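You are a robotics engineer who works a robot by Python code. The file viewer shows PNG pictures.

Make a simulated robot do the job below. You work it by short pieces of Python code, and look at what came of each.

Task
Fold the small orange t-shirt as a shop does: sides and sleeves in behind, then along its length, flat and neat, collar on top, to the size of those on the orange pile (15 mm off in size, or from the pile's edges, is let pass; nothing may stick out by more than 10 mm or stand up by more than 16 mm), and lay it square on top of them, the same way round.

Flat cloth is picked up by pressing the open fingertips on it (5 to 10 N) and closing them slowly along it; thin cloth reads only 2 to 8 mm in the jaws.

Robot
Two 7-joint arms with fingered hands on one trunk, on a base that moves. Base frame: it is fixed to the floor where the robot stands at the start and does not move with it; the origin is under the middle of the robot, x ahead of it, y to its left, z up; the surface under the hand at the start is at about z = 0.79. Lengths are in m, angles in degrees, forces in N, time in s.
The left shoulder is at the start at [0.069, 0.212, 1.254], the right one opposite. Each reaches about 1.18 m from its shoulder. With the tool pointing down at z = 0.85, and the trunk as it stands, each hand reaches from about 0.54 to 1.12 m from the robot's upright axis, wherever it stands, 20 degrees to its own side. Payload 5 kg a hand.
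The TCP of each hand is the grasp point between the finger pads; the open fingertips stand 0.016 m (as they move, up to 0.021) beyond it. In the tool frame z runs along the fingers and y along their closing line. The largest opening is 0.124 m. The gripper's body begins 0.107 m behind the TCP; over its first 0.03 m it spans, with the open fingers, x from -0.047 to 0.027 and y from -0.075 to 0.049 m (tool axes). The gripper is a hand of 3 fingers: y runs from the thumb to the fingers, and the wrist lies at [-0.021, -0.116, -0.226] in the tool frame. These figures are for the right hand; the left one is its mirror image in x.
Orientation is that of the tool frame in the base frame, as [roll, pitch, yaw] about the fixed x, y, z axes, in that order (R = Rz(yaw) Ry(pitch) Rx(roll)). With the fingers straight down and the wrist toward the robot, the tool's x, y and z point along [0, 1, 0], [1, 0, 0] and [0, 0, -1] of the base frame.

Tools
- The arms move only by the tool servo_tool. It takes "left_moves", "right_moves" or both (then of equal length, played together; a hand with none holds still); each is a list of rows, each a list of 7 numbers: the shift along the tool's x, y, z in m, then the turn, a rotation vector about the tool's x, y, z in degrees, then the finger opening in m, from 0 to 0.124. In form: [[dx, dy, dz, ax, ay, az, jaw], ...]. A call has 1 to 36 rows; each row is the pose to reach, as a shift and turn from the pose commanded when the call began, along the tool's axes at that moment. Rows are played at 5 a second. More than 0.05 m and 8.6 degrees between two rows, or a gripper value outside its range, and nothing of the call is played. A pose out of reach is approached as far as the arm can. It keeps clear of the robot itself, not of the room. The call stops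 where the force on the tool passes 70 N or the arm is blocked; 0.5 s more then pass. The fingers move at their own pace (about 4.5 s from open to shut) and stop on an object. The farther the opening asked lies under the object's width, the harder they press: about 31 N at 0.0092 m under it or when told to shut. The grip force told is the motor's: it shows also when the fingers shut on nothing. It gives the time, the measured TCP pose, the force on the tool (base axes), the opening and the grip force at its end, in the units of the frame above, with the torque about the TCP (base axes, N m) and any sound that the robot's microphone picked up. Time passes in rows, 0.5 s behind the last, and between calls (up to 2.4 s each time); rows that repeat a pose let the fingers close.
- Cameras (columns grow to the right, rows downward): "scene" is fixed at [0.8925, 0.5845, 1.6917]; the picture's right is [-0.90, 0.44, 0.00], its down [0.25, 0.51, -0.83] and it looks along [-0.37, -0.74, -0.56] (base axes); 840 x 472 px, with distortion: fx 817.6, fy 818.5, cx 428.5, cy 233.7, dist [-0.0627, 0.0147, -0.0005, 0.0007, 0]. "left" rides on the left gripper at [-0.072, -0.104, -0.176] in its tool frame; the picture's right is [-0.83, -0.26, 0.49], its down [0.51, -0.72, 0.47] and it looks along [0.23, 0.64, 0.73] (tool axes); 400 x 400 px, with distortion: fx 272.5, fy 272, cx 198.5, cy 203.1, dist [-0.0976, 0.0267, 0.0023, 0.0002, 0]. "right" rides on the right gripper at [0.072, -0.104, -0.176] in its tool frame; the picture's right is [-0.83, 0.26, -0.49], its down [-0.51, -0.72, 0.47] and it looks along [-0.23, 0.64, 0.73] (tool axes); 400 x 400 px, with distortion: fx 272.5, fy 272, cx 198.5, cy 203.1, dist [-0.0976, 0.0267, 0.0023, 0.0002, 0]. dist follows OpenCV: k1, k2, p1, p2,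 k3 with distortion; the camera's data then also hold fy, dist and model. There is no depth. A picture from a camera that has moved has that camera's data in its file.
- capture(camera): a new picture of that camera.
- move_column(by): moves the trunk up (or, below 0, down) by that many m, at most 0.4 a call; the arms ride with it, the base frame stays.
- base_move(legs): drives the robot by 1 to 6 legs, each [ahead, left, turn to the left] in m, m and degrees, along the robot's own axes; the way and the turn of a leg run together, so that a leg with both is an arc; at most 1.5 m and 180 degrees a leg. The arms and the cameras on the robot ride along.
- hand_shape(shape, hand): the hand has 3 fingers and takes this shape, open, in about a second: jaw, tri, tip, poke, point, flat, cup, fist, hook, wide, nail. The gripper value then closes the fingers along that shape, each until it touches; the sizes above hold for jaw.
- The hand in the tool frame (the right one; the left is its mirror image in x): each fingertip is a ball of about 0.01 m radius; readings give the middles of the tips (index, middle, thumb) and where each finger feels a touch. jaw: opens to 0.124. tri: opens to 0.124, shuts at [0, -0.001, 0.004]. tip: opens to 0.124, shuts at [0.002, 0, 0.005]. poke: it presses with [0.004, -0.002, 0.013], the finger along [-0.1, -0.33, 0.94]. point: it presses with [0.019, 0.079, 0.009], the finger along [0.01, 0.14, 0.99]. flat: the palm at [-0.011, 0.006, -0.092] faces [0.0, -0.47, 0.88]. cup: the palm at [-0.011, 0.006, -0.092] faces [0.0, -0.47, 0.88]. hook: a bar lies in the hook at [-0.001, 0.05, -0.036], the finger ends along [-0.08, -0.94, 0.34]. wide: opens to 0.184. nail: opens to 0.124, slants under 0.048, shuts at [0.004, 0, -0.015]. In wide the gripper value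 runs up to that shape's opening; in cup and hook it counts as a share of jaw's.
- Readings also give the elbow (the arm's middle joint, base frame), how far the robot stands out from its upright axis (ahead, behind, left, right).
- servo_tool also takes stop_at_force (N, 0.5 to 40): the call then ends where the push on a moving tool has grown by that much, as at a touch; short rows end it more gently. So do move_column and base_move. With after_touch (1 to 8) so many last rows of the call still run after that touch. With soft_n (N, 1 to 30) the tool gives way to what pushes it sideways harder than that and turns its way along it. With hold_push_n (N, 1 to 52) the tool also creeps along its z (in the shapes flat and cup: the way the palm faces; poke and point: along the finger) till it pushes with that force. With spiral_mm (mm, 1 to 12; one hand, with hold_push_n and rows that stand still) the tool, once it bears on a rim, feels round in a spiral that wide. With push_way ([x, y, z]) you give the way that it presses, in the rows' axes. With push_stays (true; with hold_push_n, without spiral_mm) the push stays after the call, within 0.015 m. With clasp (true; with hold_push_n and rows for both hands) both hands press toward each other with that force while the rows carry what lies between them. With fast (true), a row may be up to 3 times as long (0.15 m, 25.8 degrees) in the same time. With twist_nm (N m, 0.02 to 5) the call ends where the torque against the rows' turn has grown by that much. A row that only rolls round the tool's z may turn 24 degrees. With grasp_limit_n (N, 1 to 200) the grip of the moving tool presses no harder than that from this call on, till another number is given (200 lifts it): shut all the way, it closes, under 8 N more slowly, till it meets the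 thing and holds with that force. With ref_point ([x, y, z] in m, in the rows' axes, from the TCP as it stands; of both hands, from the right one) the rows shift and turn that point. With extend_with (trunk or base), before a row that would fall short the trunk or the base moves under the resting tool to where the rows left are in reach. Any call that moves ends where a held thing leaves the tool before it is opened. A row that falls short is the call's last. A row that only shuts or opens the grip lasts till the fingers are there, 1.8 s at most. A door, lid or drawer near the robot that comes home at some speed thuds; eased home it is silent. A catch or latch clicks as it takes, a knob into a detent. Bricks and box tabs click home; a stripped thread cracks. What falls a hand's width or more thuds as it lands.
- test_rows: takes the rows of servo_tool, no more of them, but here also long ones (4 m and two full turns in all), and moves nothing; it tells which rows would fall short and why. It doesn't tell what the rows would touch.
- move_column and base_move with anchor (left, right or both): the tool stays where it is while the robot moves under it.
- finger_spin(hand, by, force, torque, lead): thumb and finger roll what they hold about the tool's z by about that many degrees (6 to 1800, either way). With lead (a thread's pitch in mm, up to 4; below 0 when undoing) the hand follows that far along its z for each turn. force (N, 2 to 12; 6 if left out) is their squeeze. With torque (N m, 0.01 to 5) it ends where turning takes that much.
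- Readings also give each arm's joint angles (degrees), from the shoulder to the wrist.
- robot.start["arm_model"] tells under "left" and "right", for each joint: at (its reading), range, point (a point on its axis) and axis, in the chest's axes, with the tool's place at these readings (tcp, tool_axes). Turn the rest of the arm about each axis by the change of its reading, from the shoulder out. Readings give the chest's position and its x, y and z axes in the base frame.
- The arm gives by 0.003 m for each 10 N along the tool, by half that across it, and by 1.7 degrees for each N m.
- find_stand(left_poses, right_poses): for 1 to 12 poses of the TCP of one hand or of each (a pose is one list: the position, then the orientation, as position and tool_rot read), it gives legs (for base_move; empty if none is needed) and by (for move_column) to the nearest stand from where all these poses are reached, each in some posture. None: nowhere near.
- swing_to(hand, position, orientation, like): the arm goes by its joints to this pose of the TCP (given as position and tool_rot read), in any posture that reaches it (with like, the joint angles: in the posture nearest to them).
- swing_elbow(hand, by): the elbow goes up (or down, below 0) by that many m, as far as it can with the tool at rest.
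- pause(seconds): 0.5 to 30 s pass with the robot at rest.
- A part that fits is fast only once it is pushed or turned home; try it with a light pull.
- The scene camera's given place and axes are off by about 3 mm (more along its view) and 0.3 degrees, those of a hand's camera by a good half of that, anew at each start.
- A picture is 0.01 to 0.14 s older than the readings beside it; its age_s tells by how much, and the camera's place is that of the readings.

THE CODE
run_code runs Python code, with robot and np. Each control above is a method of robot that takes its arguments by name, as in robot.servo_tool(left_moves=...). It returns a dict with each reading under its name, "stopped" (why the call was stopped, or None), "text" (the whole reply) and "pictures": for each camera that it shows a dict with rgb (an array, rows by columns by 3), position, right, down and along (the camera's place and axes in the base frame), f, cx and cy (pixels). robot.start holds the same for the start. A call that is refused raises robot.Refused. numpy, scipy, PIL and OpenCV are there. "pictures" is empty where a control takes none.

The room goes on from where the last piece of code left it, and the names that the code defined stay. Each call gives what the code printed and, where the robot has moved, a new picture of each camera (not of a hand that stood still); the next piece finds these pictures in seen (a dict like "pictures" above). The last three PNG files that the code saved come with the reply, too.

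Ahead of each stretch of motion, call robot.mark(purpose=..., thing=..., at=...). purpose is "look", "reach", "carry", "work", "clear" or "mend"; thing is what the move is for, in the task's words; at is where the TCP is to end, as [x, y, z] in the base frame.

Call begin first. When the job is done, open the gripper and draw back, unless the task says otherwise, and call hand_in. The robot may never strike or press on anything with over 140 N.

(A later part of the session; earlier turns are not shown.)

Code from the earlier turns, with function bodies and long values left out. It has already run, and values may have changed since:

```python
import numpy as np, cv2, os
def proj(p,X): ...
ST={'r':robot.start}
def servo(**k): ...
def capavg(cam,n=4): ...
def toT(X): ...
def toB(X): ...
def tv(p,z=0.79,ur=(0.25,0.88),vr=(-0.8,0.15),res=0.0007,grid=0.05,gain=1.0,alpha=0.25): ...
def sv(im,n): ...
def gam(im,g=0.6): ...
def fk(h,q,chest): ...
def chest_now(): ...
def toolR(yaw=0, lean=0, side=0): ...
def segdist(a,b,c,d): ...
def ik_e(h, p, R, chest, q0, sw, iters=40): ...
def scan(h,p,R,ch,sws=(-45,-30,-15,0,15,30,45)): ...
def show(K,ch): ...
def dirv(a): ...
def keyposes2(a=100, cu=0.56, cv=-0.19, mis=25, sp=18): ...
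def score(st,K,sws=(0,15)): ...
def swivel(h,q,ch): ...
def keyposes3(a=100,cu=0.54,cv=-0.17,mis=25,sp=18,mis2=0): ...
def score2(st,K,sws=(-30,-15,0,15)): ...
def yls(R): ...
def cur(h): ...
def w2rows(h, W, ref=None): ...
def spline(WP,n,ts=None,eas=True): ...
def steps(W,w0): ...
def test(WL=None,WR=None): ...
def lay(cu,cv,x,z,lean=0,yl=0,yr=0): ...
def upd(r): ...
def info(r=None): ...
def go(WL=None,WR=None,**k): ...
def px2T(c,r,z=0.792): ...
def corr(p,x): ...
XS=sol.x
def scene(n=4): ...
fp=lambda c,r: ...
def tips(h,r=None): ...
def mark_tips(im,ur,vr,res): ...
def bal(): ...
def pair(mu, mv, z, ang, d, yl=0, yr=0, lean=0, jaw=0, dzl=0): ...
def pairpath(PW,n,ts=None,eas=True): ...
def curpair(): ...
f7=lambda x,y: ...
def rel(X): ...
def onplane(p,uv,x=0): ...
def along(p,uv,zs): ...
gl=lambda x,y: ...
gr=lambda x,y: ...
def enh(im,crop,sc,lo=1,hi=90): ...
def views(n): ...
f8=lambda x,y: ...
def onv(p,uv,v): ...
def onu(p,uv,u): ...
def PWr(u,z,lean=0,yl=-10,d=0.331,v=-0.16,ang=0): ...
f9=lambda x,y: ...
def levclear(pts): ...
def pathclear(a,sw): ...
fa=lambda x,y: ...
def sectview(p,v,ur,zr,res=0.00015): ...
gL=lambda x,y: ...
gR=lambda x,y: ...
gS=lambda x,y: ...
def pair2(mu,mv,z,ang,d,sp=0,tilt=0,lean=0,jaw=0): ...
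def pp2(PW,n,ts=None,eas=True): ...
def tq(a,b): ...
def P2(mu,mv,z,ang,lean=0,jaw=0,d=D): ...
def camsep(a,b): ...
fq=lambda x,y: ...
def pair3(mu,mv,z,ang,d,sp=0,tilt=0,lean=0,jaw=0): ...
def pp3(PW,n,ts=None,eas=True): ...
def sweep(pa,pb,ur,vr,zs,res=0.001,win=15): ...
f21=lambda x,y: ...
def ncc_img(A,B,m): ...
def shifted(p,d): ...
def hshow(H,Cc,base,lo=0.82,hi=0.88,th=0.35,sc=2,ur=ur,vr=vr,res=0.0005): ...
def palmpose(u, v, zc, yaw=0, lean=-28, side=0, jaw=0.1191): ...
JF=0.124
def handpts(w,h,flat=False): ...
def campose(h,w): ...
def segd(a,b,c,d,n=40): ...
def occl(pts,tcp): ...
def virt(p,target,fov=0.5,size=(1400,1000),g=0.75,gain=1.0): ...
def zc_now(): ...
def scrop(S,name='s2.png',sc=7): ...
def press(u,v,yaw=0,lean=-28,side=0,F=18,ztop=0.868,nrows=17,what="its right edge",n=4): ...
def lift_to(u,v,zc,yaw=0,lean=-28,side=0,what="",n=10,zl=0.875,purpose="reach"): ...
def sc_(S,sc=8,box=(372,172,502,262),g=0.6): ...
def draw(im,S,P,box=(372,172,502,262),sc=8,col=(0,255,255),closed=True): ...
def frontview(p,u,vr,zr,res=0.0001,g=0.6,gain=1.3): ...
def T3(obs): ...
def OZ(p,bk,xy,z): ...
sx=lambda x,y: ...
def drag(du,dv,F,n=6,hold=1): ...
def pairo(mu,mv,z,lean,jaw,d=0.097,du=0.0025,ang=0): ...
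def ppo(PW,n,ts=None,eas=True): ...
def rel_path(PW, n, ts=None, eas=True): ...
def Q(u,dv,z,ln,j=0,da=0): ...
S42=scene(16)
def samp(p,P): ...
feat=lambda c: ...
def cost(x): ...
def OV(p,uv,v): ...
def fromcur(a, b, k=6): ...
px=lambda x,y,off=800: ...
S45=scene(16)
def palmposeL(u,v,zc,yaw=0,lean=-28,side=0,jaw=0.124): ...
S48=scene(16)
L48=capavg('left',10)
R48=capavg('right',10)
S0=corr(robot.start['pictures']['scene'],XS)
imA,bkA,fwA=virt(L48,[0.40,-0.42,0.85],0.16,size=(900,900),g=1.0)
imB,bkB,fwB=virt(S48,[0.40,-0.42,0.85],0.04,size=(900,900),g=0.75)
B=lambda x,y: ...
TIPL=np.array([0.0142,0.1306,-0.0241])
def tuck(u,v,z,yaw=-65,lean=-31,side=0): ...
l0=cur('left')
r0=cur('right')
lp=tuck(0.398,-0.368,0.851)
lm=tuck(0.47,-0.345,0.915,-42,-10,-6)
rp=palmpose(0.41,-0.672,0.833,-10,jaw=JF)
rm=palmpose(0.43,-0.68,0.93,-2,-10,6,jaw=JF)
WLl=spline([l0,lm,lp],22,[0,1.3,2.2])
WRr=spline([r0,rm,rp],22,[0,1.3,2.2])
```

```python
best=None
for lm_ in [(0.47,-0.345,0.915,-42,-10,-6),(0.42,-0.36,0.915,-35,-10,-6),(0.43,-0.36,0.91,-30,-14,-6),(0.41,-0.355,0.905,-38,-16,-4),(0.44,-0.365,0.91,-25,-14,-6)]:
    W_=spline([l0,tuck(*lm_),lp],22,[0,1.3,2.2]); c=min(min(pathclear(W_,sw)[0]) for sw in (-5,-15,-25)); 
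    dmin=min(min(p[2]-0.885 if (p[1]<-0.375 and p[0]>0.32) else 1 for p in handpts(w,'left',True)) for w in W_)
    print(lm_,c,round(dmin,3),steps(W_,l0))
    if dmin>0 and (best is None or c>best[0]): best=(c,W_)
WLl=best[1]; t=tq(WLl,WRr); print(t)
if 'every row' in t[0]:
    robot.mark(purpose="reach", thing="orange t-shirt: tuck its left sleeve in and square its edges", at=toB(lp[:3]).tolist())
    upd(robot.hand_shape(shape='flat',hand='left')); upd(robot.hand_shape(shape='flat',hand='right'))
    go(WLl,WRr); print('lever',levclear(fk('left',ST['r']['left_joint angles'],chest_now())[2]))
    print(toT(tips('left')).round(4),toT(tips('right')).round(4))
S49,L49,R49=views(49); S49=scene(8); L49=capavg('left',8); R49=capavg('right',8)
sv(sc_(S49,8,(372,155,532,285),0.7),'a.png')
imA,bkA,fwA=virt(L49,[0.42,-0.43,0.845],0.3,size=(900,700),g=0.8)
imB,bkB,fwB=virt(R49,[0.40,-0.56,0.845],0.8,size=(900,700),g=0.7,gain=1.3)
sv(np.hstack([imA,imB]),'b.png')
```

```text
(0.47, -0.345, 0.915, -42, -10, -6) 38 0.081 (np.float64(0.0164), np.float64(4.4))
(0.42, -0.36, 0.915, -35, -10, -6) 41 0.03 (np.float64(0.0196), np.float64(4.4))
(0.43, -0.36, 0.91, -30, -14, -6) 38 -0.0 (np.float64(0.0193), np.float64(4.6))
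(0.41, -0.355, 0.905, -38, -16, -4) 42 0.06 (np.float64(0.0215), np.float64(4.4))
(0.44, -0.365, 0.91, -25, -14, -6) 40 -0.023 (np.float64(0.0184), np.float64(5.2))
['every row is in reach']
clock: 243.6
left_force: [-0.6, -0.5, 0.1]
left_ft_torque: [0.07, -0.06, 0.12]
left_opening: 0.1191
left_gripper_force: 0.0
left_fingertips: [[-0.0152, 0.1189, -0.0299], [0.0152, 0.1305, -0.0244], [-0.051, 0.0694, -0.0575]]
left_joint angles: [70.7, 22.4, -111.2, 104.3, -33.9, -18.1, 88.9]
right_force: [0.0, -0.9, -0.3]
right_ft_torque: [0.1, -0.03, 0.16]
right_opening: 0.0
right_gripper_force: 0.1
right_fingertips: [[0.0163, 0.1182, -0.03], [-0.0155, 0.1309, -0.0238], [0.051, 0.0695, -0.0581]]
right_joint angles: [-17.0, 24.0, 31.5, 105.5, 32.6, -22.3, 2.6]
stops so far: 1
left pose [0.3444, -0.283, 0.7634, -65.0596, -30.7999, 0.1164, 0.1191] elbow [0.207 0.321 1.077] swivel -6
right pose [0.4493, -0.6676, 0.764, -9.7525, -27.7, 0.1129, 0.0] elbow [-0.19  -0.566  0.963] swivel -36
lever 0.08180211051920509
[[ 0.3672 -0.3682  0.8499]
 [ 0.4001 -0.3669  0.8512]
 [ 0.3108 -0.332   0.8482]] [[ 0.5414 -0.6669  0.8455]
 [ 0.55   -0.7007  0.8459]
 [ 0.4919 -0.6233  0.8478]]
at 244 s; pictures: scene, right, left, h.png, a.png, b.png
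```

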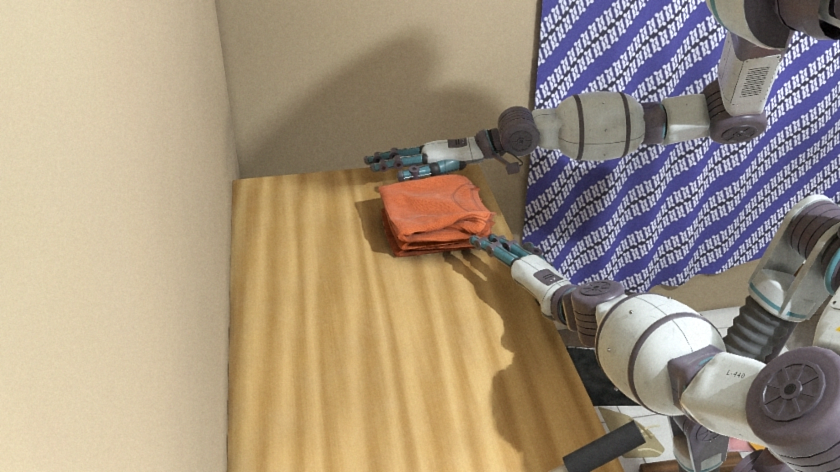

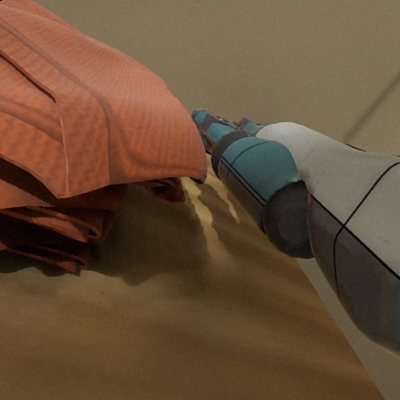

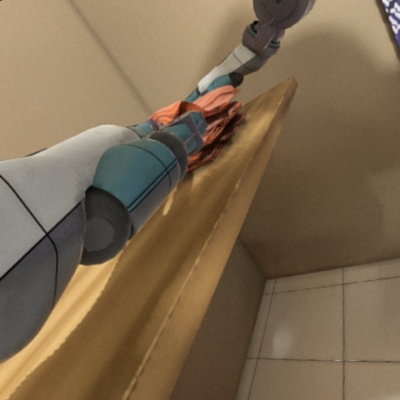

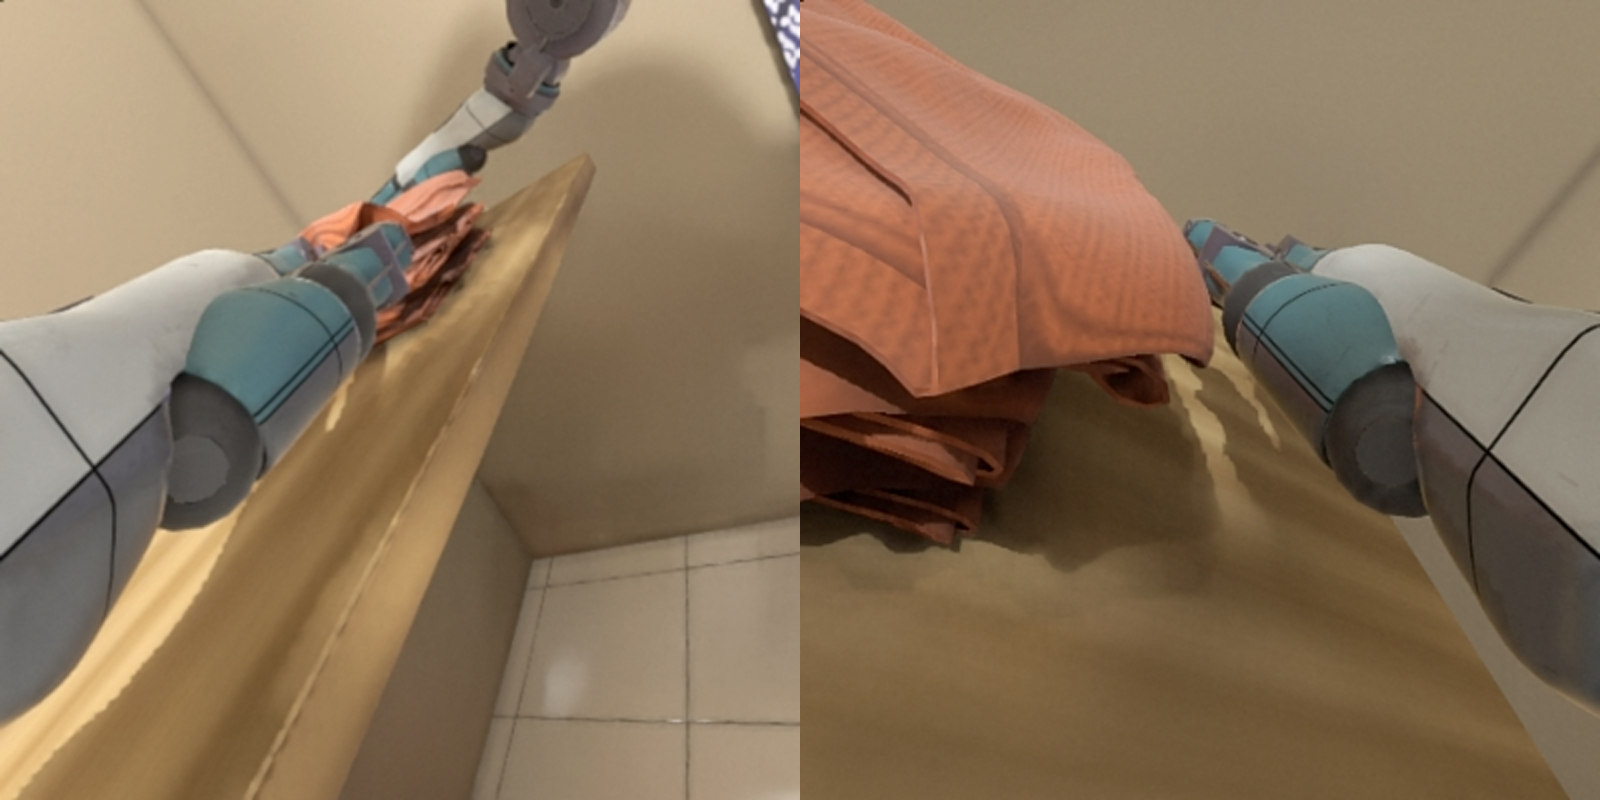

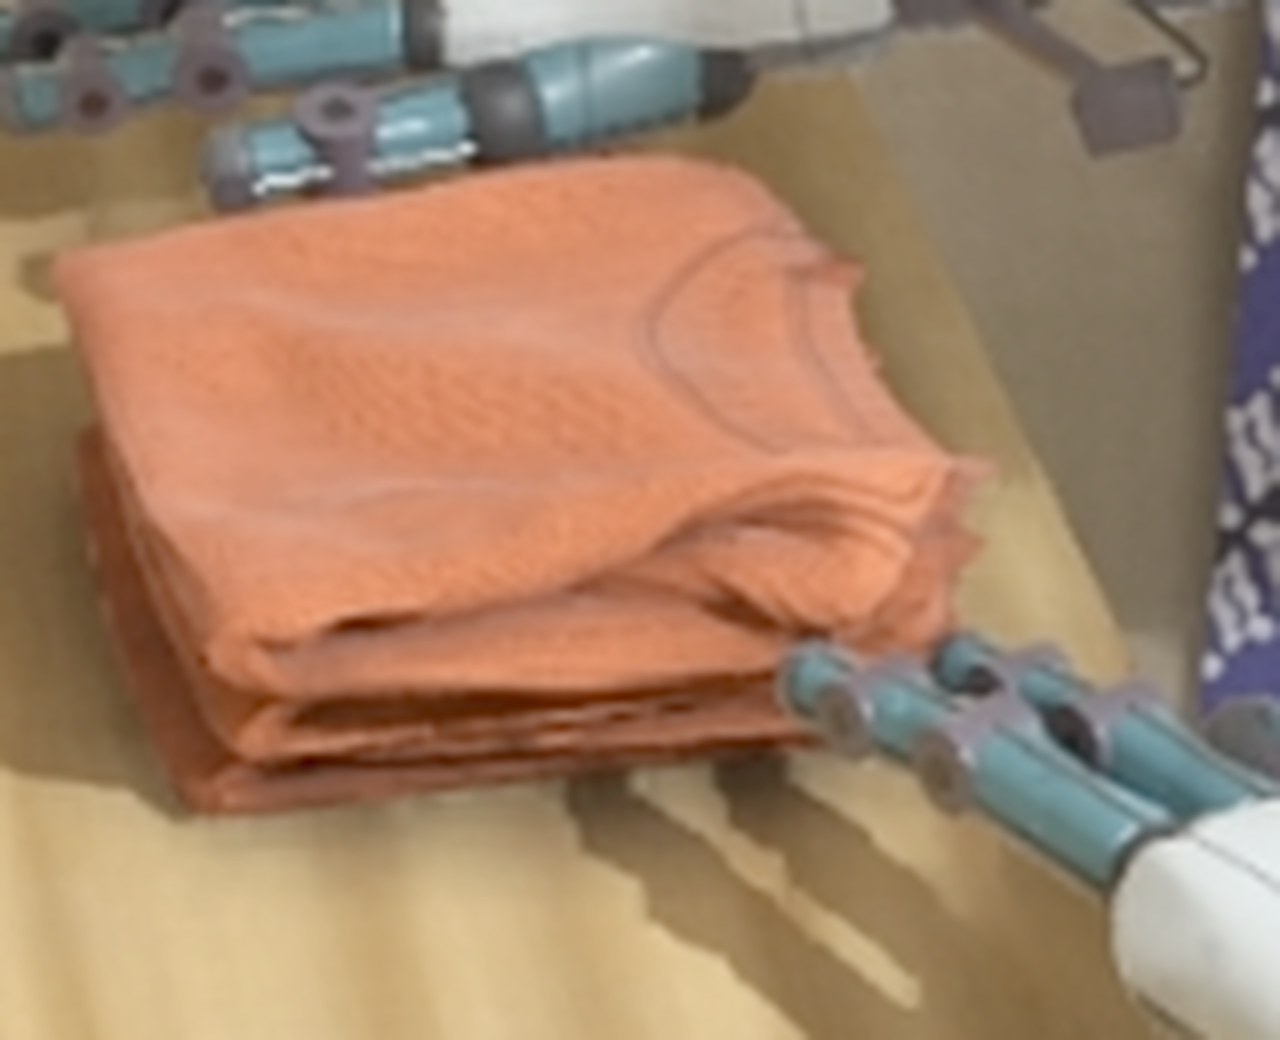

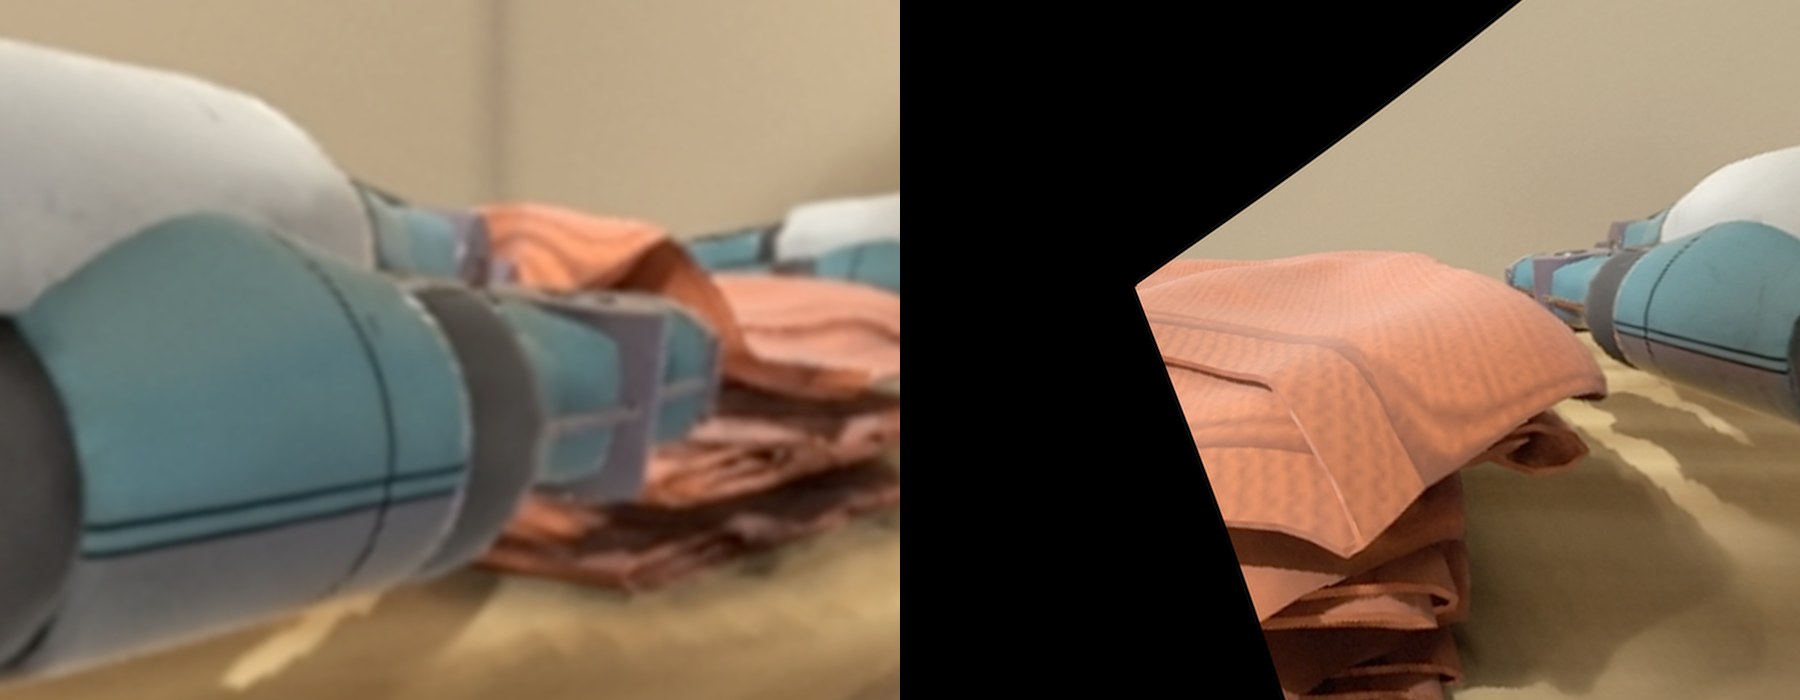

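```python
print(toT(R49['position']),toT(L49['position']))
sv(frontview(R49,0.372,(-0.64,-0.53),(0.785,0.875),0.00009,gain=1.6),'a.png')
imC,bkC,fwC=virt(R48,[0.39,-0.58,0.845],0.16,size=(900,800),g=0.6,gain=1.3); sv(imC,'b.png')
```

```text
[ 0.28941526 -0.5665404   0.8719    ] [ 0.20180641 -0.15161538  0.8609    ]
at 244 s; pictures: a.png, b.png
```

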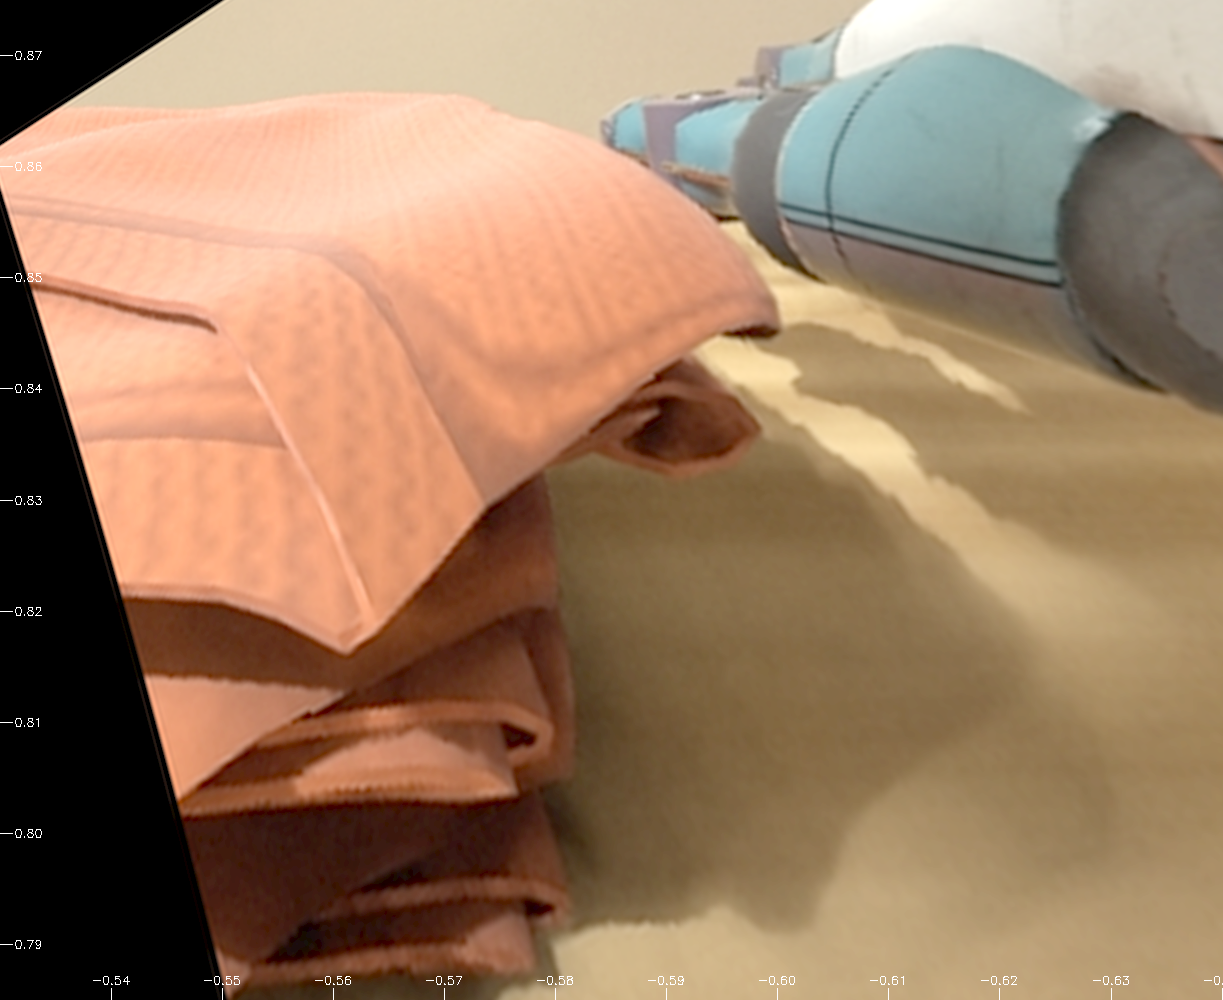

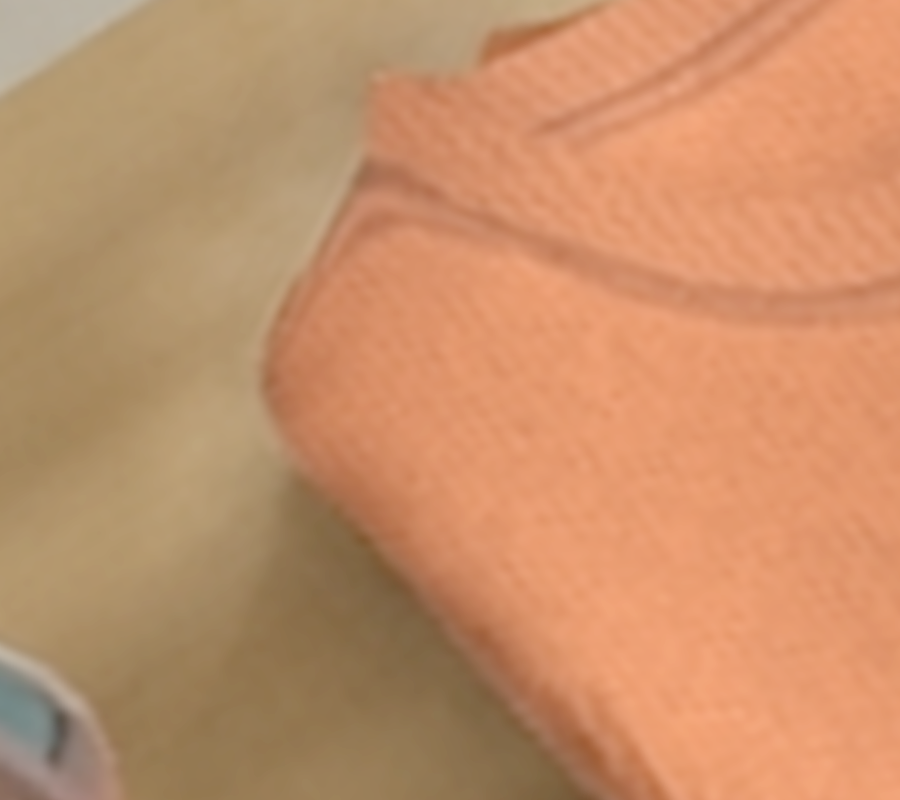

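```python
a=cur('right'); a[6]=JF
W=spline([a,palmpose(0.411,-0.668,0.826,-10,jaw=JF),palmpose(0.411,-0.655,0.826,-10,jaw=JF),palmpose(0.411,-0.643,0.828,-10,jaw=JF)],11,[0,0.7,1.7,2.7])
robot.mark(purpose="work", thing="orange t-shirt: square its right edge with the pile", at=toB(W[-1][:3]).tolist())
r=servo(right_moves=w2rows('right',W)); print(r['stopped'],zc_now().round(4),r['right_force'])
S50,L50,R50=views(50); S50=scene(8); R50=capavg('right',8)
sv(np.hstack([sc_(S,6,(372,155,522,275),0.7) for S in (S49,S50)]),'a.png')
sv(frontview(R50,0.372,(-0.62,-0.50),(0.785,0.885),0.0001,gain=1.6),'b.png')
```

```text
None [ 0.4104 -0.6431  0.8278] [-0.2, -1.2, -0.2]
at 246 s; pictures: scene, right, h.png, a.png, b.png
```

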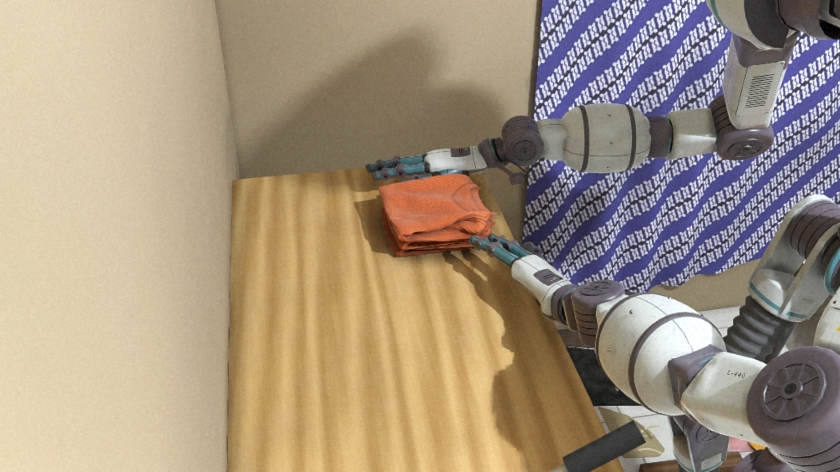

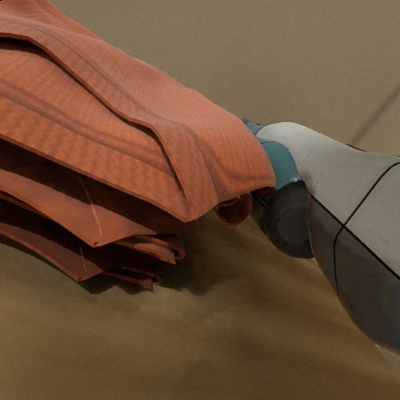

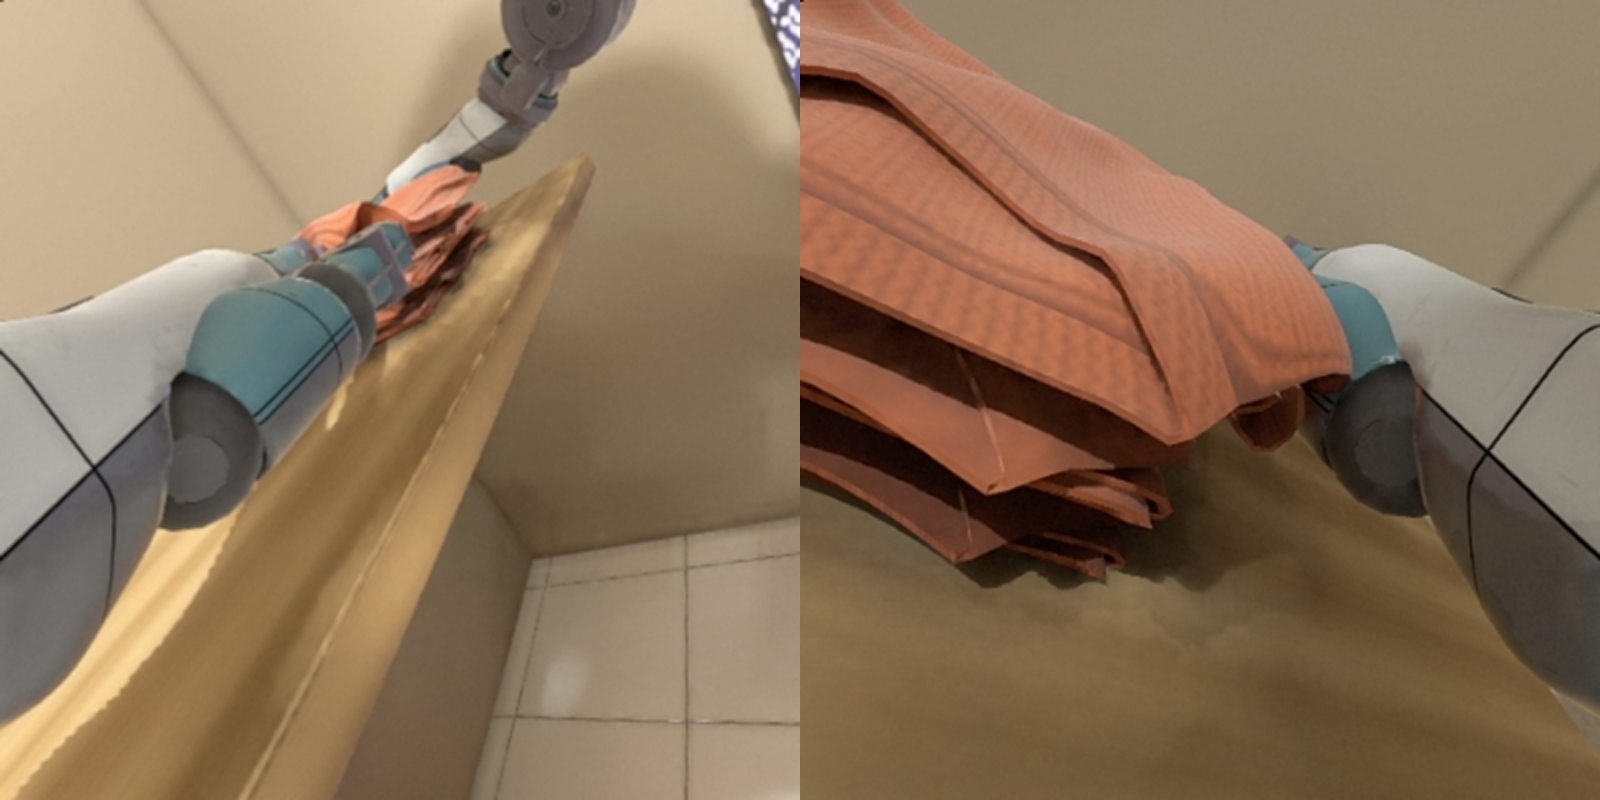

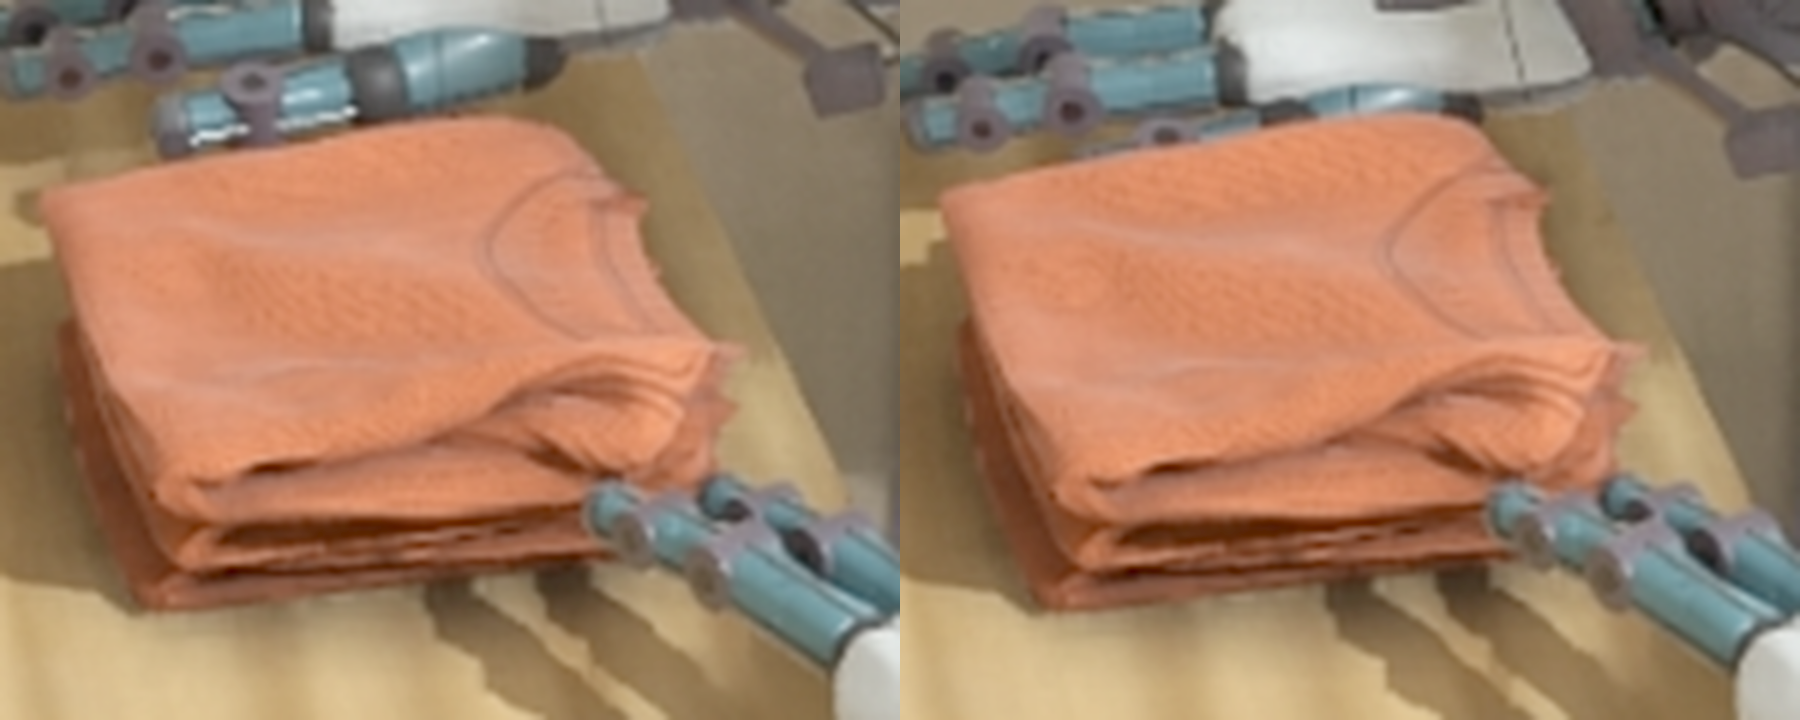

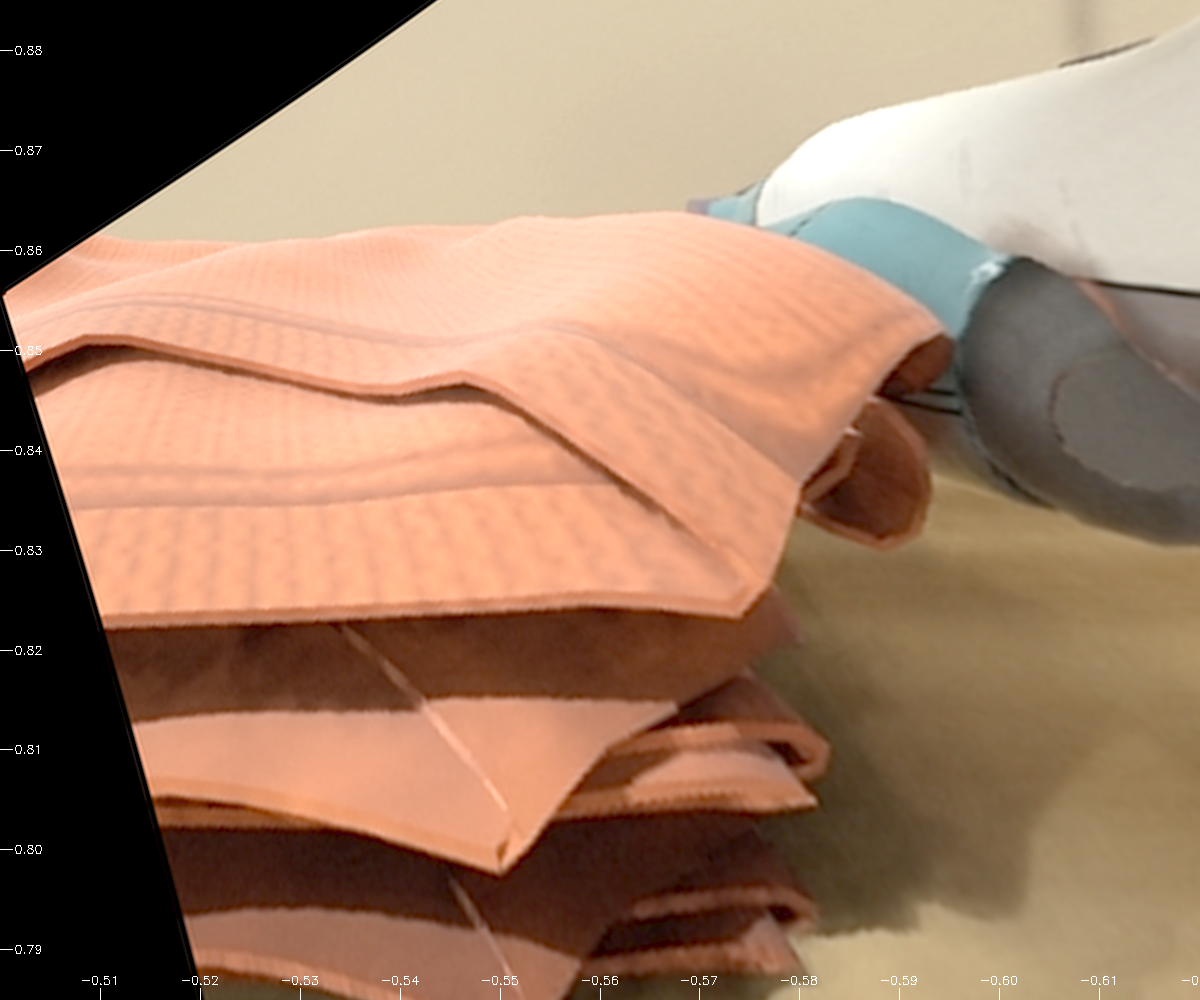

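```python
a=cur('right'); a[6]=JF; l0=cur('left'); l0[6]=JF
rb=palmpose(0.411,-0.629,0.832,-10,jaw=JF)
WRr=np.vstack([spline([a,rb],7),[rb]*8])
WLl=spline([l0,tuck(0.404,-0.380,0.8515),tuck(0.418,-0.420,0.8525)],15,[0,1.2,2.6])
t=tq(WLl,WRr); print(t)
if 'every row' in t[0]:
    robot.mark(purpose="work", thing="orange t-shirt: tuck its left sleeve in", at=toB(WLl[-1][:3]).tolist())
    r=servo(left_moves=w2rows('left',WLl),right_moves=w2rows('right',WRr)); print(r['stopped'],zc_now().round(4),r['right_force'],r['left_force'],toT(tips('left')).round(4))
S51,L51,R51=views(51); S51=scene(12); R51=capavg('right',8); L51=capavg('left',8)
sv(sc_(S51,9,(372,160,522,270),0.7),'a.png')
sv(frontview(R51,0.372,(-0.62,-0.48),(0.785,0.885),0.00011,gain=1.6),'b.png')
```

```text
['every row is in reach']
None [ 0.4107 -0.6291  0.8316] [-0.6, -1.1, -0.3] [-0.7, -0.1, 0.4] [[ 0.3859 -0.4204  0.8512]
 [ 0.4188 -0.4191  0.8526]
 [ 0.3294 -0.3843  0.8491]]
at 249 s; pictures: scene, right, left, h.png, a.png, b.png
```

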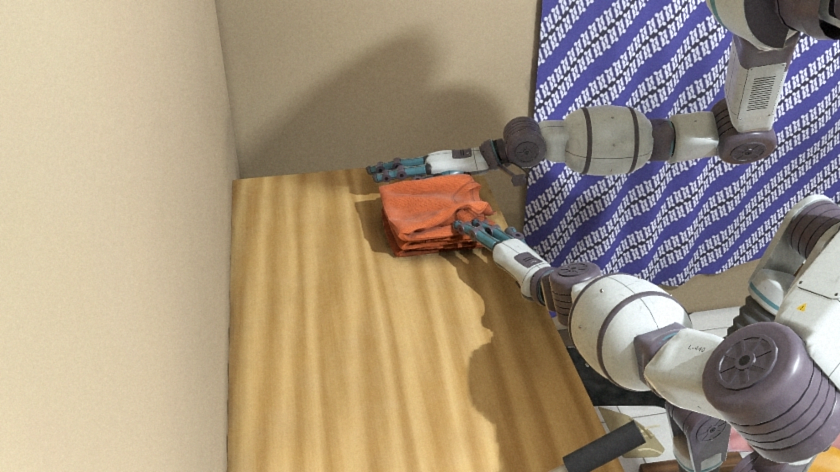

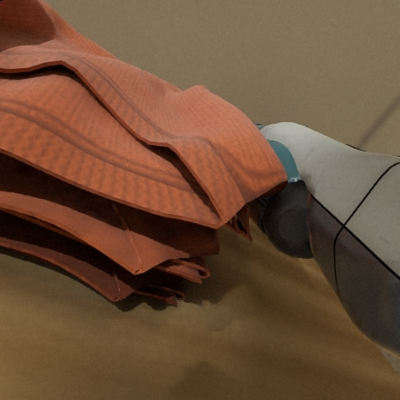

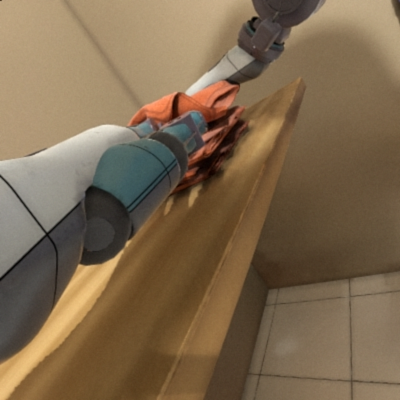

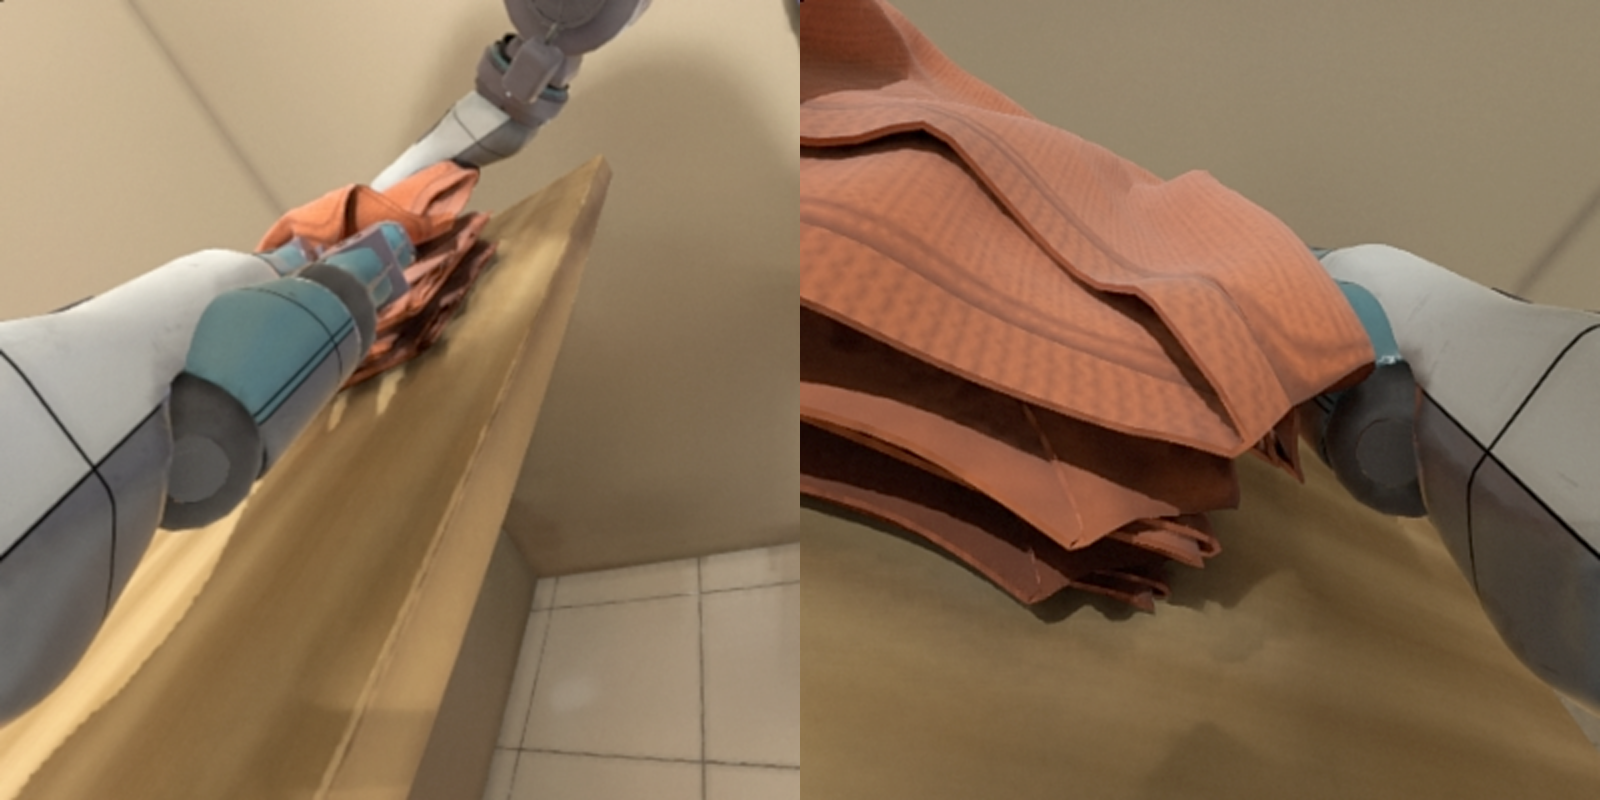

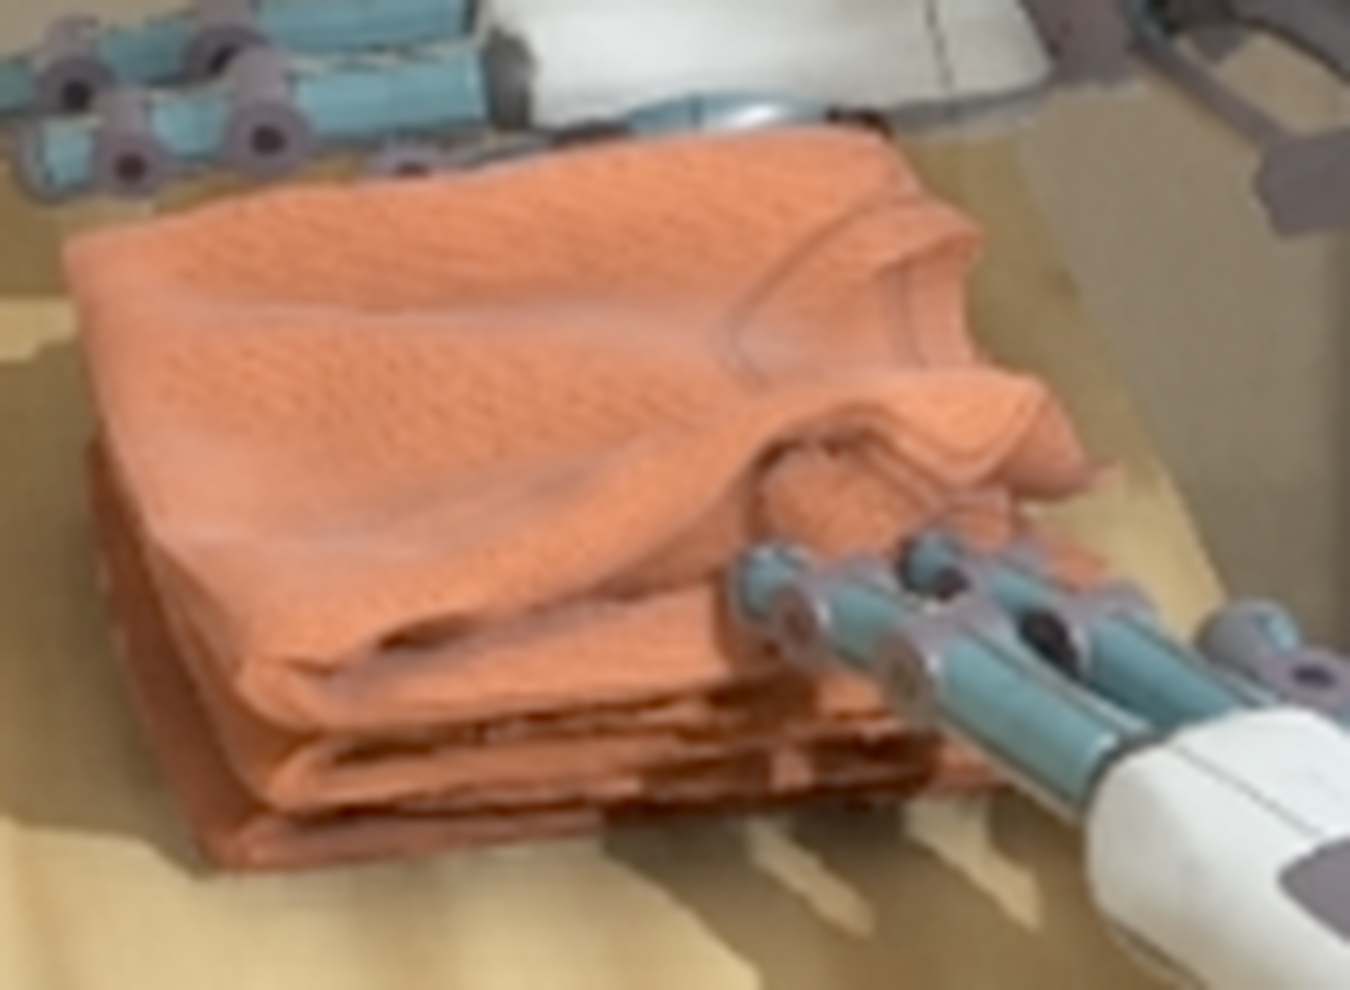

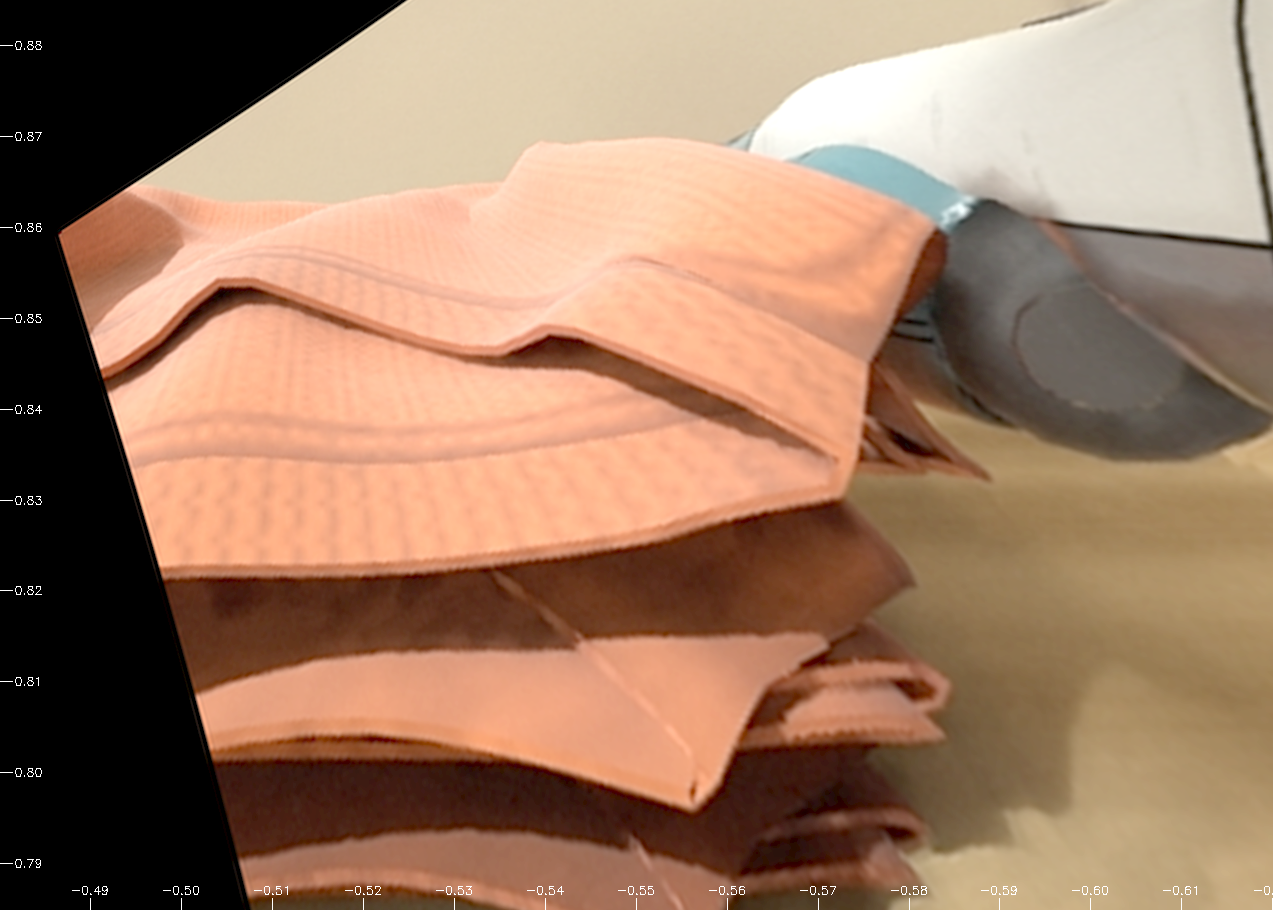

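```python
S,L,R=views(52)
sv(sc_(S,9,(360,150,520,270),0.6),'s.png')
sv(S['rgb'],'s0.png')
info()
print(toT(tips('left')).round(4)); print(toT(tips('right')).round(4))
```

```text
clock: 249.4
left_force: [-0.7, -0.1, 0.4]
left_ft_torque: [0.07, -0.06, 0.12]
left_opening: 0.1191
left_gripper_force: 0.0
left_fingertips: [[-0.0152, 0.1189, -0.0299], [0.0152, 0.1305, -0.0244], [-0.051, 0.0694, -0.0575]]
left_joint angles: [71.2, 15.9, -111.0, 99.5, -31.5, -19.2, 89.1]
right_force: [-0.6, -1.1, -0.3]
right_ft_torque: [0.12, -0.12, 0.17]
right_opening: 0.0
right_gripper_force: 0.1
right_fingertips: [[0.0163, 0.1182, -0.03], [-0.0155, 0.1309, -0.0238], [0.0508, 0.0687, -0.0571]]
right_joint angles: [-14.8, 18.7, 30.6, 108.9, 27.5, -24.7, 2.4]
stops so far: 1
left pose [0.3632, -0.3358, 0.7641, -64.9606, -31.1999, 0.1169, 0.1191] elbow [0.231 0.272 1.072] swivel -7
right pose [0.4501, -0.6247, 0.7626, -9.9534, -28.1, 0.1134, 0.0] elbow [-0.193 -0.525  0.94 ] swivel -43
[[ 0.3859 -0.4204  0.8512]
 [ 0.4188 -0.4191  0.8526]
 [ 0.3294 -0.3843  0.8491]]
[[ 0.5416 -0.6243  0.8448]
 [ 0.5501 -0.658   0.8452]
 [ 0.492  -0.5806  0.8454]]
at 249 s; pictures: h.png, s.png, s0.png
```

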